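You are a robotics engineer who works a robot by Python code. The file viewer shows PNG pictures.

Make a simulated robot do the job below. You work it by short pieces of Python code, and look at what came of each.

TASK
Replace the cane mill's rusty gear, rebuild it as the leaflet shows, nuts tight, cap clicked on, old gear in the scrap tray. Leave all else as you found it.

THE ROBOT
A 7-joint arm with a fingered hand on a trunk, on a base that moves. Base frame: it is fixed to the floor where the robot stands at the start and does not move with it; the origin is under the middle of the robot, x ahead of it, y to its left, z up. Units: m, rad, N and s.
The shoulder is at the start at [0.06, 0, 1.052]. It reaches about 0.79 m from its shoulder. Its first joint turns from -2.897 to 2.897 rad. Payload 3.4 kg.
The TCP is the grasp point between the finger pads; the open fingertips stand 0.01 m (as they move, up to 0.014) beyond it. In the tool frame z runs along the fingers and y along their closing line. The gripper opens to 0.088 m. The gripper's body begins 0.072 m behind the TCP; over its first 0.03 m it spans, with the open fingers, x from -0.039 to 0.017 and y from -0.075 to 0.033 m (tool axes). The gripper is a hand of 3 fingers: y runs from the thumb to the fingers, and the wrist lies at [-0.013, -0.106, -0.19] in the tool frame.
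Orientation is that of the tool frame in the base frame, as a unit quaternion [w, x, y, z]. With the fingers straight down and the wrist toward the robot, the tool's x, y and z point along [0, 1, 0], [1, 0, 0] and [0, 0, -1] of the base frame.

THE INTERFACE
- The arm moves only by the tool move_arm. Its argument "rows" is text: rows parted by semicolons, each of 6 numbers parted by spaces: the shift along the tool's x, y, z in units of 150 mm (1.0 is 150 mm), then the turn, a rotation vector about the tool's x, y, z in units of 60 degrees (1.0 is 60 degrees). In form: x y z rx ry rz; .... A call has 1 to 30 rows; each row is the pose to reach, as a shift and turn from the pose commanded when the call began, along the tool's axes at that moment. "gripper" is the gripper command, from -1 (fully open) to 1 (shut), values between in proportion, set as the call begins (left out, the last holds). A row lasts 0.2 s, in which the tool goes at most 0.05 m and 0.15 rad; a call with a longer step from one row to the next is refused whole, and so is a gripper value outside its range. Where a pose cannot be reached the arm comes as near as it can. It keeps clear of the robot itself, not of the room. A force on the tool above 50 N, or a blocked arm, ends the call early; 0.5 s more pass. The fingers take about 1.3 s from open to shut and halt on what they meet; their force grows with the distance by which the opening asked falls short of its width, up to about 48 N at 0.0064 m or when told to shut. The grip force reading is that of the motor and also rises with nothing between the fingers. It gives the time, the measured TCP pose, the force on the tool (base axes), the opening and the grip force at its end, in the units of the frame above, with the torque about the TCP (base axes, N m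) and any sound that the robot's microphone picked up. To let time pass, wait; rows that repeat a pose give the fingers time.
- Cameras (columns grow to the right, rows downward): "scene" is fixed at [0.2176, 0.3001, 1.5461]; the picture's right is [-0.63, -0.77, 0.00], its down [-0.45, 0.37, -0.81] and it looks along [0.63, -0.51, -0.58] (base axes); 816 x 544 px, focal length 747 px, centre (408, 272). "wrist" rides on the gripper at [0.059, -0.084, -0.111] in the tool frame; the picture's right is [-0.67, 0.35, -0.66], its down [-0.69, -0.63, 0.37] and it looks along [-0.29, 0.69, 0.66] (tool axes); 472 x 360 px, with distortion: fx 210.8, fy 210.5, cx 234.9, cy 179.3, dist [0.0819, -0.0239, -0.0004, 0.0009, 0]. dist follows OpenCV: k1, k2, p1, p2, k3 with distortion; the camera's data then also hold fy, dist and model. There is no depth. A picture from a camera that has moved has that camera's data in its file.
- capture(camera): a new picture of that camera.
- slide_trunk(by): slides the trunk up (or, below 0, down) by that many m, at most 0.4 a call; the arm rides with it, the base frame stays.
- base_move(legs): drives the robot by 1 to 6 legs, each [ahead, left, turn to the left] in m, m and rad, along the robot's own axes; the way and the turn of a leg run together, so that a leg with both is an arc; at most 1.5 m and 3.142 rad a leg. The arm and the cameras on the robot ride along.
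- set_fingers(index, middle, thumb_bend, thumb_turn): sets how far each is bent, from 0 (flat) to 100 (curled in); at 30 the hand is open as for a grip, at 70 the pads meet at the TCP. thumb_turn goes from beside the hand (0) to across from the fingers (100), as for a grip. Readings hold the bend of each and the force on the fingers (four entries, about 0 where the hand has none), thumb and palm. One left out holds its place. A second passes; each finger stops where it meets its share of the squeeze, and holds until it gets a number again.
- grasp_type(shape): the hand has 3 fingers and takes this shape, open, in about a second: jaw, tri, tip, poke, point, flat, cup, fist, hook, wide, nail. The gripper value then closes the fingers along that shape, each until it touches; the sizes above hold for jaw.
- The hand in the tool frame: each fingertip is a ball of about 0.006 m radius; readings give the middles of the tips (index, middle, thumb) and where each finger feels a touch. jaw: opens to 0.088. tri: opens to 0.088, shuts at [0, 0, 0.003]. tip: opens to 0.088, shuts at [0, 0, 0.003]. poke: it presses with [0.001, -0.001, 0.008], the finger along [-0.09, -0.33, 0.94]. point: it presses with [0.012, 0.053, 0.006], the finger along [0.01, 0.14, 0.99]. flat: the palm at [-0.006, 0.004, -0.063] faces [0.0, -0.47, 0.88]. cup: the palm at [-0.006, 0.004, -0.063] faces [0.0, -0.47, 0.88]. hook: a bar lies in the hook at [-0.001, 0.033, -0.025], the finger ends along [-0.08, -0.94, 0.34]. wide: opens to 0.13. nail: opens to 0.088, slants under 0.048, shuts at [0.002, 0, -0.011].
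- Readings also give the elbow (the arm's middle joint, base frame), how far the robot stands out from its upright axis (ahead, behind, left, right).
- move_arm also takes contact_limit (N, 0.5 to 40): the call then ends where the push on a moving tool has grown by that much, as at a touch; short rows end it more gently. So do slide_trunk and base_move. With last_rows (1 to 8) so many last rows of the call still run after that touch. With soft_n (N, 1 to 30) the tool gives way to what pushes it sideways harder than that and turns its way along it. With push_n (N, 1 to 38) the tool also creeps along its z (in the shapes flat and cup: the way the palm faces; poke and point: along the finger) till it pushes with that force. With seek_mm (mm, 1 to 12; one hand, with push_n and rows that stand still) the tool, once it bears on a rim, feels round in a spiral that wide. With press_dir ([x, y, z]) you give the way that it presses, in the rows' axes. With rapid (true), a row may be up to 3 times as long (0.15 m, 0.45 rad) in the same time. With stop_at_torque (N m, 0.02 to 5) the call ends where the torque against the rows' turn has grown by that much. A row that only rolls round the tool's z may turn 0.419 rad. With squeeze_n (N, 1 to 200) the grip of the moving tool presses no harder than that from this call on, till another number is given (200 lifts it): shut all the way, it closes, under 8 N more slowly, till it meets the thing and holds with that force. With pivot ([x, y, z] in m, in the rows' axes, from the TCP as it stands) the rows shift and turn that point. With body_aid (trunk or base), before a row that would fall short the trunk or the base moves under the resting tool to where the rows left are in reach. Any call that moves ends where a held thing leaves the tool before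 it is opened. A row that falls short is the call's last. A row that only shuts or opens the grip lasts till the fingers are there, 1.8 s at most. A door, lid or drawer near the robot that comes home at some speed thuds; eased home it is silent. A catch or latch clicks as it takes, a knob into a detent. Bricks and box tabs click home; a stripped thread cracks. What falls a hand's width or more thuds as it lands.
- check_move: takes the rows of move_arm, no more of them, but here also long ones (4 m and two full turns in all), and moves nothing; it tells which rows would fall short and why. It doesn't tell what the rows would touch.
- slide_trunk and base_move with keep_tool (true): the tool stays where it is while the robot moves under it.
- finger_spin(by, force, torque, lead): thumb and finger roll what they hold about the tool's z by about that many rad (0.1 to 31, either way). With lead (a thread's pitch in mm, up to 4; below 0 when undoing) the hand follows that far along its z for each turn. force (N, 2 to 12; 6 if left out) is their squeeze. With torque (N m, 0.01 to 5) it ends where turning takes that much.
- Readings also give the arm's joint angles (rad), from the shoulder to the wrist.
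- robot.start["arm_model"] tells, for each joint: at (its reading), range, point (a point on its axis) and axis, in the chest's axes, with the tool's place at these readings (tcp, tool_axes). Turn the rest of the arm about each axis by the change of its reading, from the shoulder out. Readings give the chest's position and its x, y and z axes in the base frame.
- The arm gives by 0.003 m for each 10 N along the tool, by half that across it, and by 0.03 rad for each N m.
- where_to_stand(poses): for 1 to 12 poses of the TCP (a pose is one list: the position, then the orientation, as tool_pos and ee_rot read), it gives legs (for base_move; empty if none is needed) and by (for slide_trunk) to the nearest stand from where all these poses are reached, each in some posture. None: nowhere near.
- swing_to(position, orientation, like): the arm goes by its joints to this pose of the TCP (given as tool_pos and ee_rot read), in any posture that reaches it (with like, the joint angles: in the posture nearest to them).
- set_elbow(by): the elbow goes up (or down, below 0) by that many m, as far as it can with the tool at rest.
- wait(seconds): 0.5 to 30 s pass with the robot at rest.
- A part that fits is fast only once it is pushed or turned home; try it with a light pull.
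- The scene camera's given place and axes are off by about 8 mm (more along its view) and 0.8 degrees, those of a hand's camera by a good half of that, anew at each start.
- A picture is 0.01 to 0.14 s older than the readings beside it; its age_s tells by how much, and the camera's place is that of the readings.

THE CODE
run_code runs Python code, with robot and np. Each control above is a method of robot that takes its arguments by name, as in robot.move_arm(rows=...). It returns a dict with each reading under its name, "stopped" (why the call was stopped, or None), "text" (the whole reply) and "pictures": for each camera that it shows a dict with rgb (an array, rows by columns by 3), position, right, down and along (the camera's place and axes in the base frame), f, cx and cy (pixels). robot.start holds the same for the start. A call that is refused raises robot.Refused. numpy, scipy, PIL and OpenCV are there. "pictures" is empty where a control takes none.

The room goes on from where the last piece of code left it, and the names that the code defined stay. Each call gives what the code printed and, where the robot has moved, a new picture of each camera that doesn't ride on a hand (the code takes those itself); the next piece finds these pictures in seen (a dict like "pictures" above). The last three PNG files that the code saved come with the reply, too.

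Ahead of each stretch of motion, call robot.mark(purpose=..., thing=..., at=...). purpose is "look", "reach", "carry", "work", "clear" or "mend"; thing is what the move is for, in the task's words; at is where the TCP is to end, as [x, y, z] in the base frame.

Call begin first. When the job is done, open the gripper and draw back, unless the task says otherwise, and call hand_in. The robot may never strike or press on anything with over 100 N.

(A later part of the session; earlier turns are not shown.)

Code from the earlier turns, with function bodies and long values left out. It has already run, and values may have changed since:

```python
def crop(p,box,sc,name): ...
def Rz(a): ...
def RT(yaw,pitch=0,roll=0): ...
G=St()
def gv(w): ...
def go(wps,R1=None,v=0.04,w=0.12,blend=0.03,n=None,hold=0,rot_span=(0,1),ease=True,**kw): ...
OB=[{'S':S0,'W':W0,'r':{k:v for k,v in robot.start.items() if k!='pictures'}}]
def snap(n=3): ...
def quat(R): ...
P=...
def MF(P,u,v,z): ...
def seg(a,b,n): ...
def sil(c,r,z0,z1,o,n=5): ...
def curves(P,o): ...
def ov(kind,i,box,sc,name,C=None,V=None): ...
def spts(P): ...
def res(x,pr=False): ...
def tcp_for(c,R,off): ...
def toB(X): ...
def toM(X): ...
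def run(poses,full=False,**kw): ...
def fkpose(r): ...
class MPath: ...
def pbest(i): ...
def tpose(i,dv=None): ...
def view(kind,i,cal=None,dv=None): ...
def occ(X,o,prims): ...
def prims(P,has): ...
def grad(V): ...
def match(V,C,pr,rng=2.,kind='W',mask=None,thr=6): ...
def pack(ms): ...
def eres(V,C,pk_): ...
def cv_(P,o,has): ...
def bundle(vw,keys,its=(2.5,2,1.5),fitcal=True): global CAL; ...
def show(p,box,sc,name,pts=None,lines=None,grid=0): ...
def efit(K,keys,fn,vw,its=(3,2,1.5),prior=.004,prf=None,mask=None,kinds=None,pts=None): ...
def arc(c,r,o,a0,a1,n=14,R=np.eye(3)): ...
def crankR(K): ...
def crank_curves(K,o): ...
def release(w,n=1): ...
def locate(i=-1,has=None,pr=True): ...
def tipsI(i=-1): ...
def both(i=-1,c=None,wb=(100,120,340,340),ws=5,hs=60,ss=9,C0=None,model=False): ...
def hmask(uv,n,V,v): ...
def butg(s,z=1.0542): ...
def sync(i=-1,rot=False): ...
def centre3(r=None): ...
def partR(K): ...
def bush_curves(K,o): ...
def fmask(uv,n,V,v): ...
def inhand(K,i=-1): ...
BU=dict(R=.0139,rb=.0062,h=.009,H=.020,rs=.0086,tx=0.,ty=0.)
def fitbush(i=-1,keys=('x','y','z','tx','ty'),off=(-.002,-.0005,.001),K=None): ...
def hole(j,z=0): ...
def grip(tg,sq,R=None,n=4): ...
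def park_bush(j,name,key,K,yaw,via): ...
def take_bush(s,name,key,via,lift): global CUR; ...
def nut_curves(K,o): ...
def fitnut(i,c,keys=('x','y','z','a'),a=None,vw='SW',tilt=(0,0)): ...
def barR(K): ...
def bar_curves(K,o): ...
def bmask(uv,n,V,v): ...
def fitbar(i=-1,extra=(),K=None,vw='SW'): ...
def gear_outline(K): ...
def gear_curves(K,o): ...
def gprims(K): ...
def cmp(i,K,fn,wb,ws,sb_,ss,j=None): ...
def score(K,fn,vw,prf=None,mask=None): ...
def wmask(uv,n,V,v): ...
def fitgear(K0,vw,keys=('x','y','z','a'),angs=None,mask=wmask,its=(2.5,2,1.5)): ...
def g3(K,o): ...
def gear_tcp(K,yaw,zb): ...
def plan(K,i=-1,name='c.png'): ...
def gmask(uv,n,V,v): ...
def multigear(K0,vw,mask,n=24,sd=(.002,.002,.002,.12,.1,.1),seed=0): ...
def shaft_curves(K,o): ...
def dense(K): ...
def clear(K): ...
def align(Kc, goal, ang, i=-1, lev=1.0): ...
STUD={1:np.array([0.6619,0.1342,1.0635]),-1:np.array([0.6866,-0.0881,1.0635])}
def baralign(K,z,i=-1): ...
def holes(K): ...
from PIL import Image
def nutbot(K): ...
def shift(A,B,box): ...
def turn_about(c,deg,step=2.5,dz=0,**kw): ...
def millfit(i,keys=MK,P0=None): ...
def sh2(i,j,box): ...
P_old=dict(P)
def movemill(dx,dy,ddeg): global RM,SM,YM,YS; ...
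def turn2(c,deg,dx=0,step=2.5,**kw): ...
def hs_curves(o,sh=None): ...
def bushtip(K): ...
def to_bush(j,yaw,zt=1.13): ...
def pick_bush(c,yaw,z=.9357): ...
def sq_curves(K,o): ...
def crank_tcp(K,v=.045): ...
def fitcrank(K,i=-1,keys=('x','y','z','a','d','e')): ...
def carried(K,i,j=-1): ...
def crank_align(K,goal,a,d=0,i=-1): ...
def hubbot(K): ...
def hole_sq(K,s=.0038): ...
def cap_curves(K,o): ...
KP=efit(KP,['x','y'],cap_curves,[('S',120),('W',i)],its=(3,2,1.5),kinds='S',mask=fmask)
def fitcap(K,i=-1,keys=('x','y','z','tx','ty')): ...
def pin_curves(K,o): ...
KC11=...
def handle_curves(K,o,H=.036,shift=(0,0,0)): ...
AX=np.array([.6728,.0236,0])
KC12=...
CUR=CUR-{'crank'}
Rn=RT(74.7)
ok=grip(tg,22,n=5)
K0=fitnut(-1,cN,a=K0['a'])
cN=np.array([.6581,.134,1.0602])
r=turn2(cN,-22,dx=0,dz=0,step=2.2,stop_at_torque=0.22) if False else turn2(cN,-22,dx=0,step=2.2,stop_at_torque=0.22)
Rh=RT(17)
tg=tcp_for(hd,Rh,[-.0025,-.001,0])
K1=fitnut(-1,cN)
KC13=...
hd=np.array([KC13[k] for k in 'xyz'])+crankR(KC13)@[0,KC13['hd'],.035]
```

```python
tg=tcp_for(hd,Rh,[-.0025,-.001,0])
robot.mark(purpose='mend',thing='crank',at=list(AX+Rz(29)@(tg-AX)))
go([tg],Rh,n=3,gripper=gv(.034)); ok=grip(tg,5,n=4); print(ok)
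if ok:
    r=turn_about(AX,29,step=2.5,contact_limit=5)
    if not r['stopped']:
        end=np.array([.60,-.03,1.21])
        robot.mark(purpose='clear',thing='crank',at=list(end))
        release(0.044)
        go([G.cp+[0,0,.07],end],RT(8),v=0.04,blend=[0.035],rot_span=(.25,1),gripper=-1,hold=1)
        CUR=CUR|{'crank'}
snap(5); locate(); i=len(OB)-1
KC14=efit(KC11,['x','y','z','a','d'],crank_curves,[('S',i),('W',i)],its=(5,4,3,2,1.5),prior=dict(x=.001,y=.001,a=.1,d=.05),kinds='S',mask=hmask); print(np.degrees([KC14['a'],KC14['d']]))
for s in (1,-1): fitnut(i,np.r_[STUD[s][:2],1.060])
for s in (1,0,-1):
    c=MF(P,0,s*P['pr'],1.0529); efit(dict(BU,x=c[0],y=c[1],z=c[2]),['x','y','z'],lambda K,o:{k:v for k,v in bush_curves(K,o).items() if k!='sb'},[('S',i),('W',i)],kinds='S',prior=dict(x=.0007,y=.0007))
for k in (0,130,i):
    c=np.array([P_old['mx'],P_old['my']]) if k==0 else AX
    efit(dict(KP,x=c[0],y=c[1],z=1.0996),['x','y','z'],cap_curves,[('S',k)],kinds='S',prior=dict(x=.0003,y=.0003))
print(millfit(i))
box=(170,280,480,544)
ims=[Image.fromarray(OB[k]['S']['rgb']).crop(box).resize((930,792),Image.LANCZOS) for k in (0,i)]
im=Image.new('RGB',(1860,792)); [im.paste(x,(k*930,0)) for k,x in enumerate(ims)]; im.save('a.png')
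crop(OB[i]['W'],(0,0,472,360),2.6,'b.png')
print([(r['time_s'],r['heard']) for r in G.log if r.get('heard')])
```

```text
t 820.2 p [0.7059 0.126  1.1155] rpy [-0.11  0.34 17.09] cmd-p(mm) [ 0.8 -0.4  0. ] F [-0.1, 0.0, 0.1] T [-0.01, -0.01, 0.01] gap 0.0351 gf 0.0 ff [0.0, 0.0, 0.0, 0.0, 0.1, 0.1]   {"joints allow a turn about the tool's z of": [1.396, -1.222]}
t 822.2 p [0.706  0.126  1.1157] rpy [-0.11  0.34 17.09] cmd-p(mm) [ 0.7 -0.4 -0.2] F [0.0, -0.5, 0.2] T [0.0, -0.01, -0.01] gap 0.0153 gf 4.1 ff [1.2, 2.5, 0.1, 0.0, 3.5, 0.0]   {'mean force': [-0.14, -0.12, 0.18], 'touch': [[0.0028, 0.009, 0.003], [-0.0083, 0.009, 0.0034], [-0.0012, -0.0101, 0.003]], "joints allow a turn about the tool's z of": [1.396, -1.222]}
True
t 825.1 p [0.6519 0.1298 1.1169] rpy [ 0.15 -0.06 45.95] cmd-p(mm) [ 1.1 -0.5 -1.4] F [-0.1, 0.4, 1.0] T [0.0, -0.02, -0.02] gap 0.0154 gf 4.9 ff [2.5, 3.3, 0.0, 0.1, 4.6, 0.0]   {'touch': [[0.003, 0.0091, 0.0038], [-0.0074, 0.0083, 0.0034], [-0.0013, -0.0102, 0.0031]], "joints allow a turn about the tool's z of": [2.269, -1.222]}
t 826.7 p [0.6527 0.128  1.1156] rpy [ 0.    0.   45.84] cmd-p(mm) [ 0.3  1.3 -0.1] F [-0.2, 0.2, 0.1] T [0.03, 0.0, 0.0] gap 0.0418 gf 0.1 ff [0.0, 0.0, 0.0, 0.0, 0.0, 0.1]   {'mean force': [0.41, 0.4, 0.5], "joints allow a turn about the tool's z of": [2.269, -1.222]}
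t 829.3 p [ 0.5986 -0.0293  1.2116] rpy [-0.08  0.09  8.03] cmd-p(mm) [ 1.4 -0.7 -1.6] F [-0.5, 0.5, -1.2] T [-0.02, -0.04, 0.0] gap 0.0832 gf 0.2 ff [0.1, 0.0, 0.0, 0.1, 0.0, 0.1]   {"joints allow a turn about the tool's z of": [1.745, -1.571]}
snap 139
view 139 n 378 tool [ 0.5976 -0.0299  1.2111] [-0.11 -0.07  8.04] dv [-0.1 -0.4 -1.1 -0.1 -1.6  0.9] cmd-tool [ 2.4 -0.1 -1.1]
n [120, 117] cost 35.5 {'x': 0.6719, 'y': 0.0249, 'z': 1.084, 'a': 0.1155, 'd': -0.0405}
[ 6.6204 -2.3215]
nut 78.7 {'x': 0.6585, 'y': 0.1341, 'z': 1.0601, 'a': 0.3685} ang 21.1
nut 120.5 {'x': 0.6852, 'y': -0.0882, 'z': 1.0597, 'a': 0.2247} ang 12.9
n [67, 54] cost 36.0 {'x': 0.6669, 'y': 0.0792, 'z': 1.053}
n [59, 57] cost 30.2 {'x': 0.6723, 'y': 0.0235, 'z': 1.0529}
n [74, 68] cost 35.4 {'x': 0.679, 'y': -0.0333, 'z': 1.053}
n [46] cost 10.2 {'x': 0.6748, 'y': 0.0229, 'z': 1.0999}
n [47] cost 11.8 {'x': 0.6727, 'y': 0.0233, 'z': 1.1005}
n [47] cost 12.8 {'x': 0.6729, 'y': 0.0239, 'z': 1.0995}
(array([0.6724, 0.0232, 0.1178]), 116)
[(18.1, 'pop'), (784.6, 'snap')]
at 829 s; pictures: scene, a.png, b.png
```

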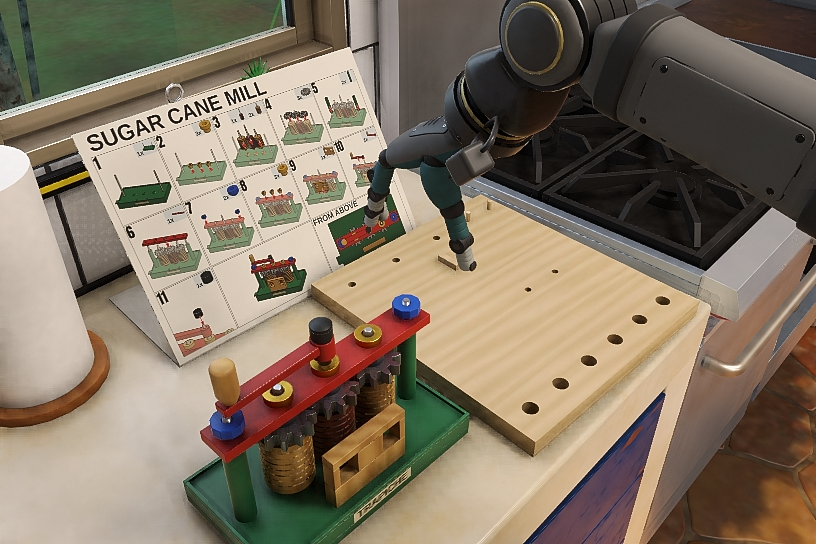

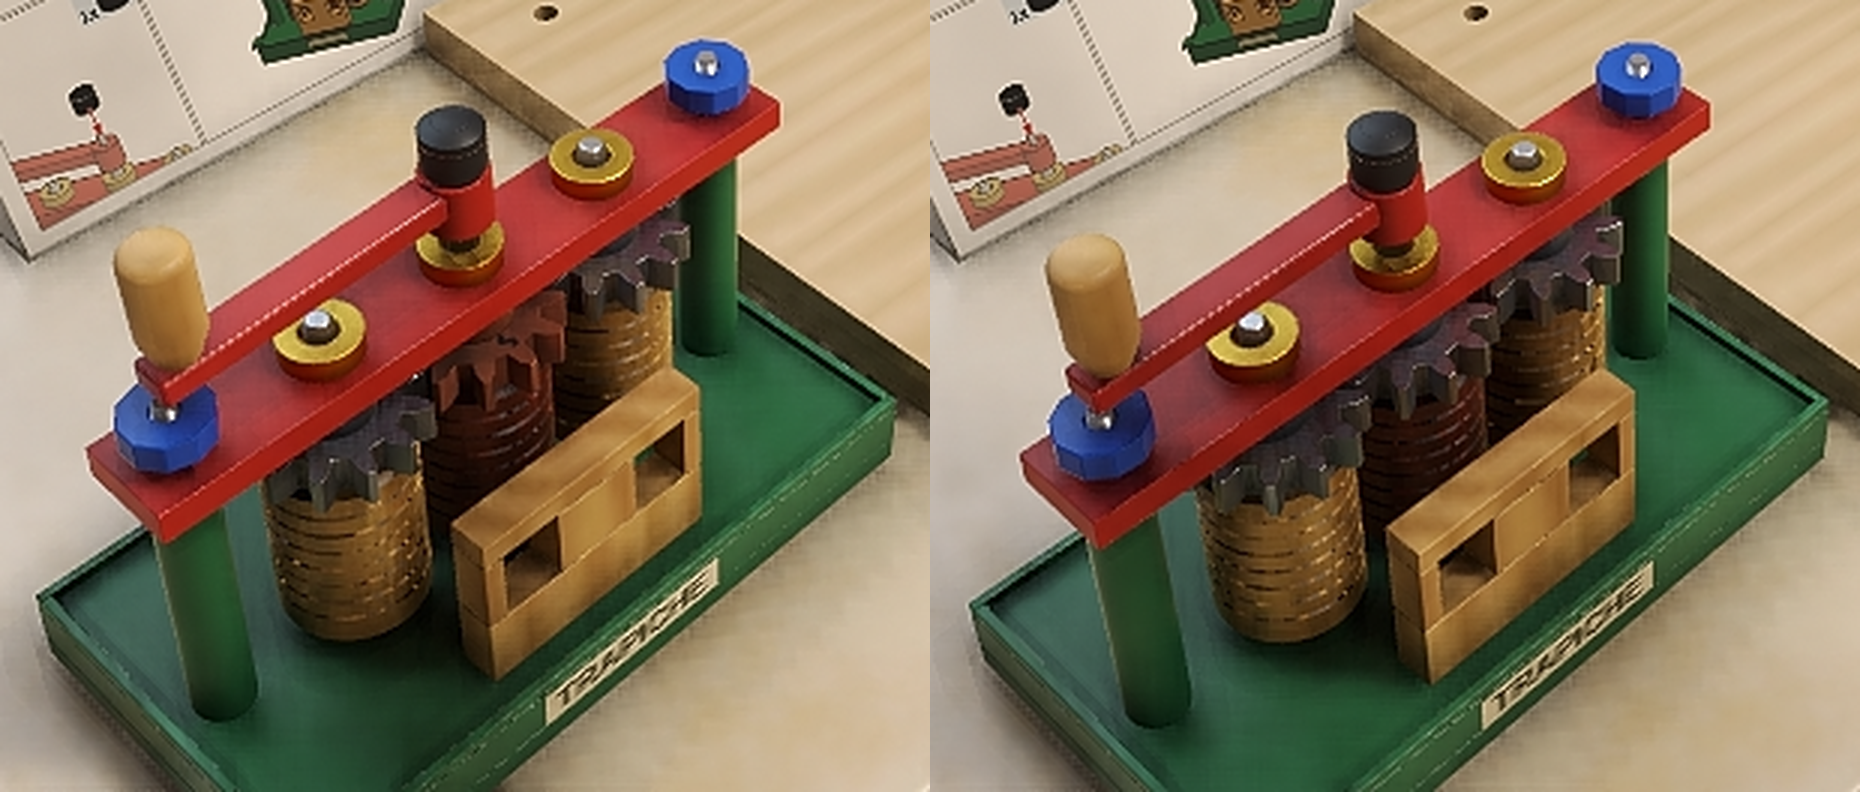

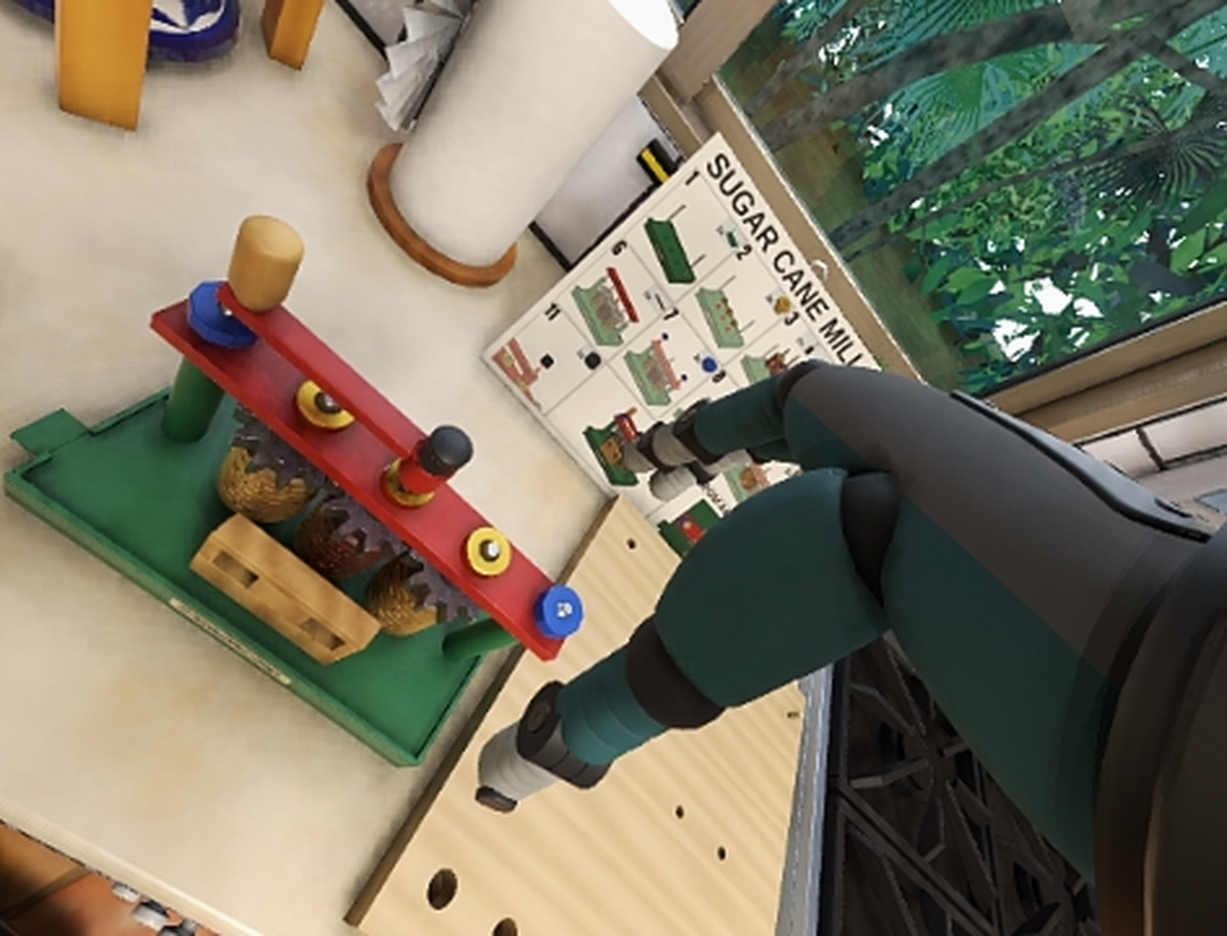

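Request:
hand_in()

```text
Handed in.
```

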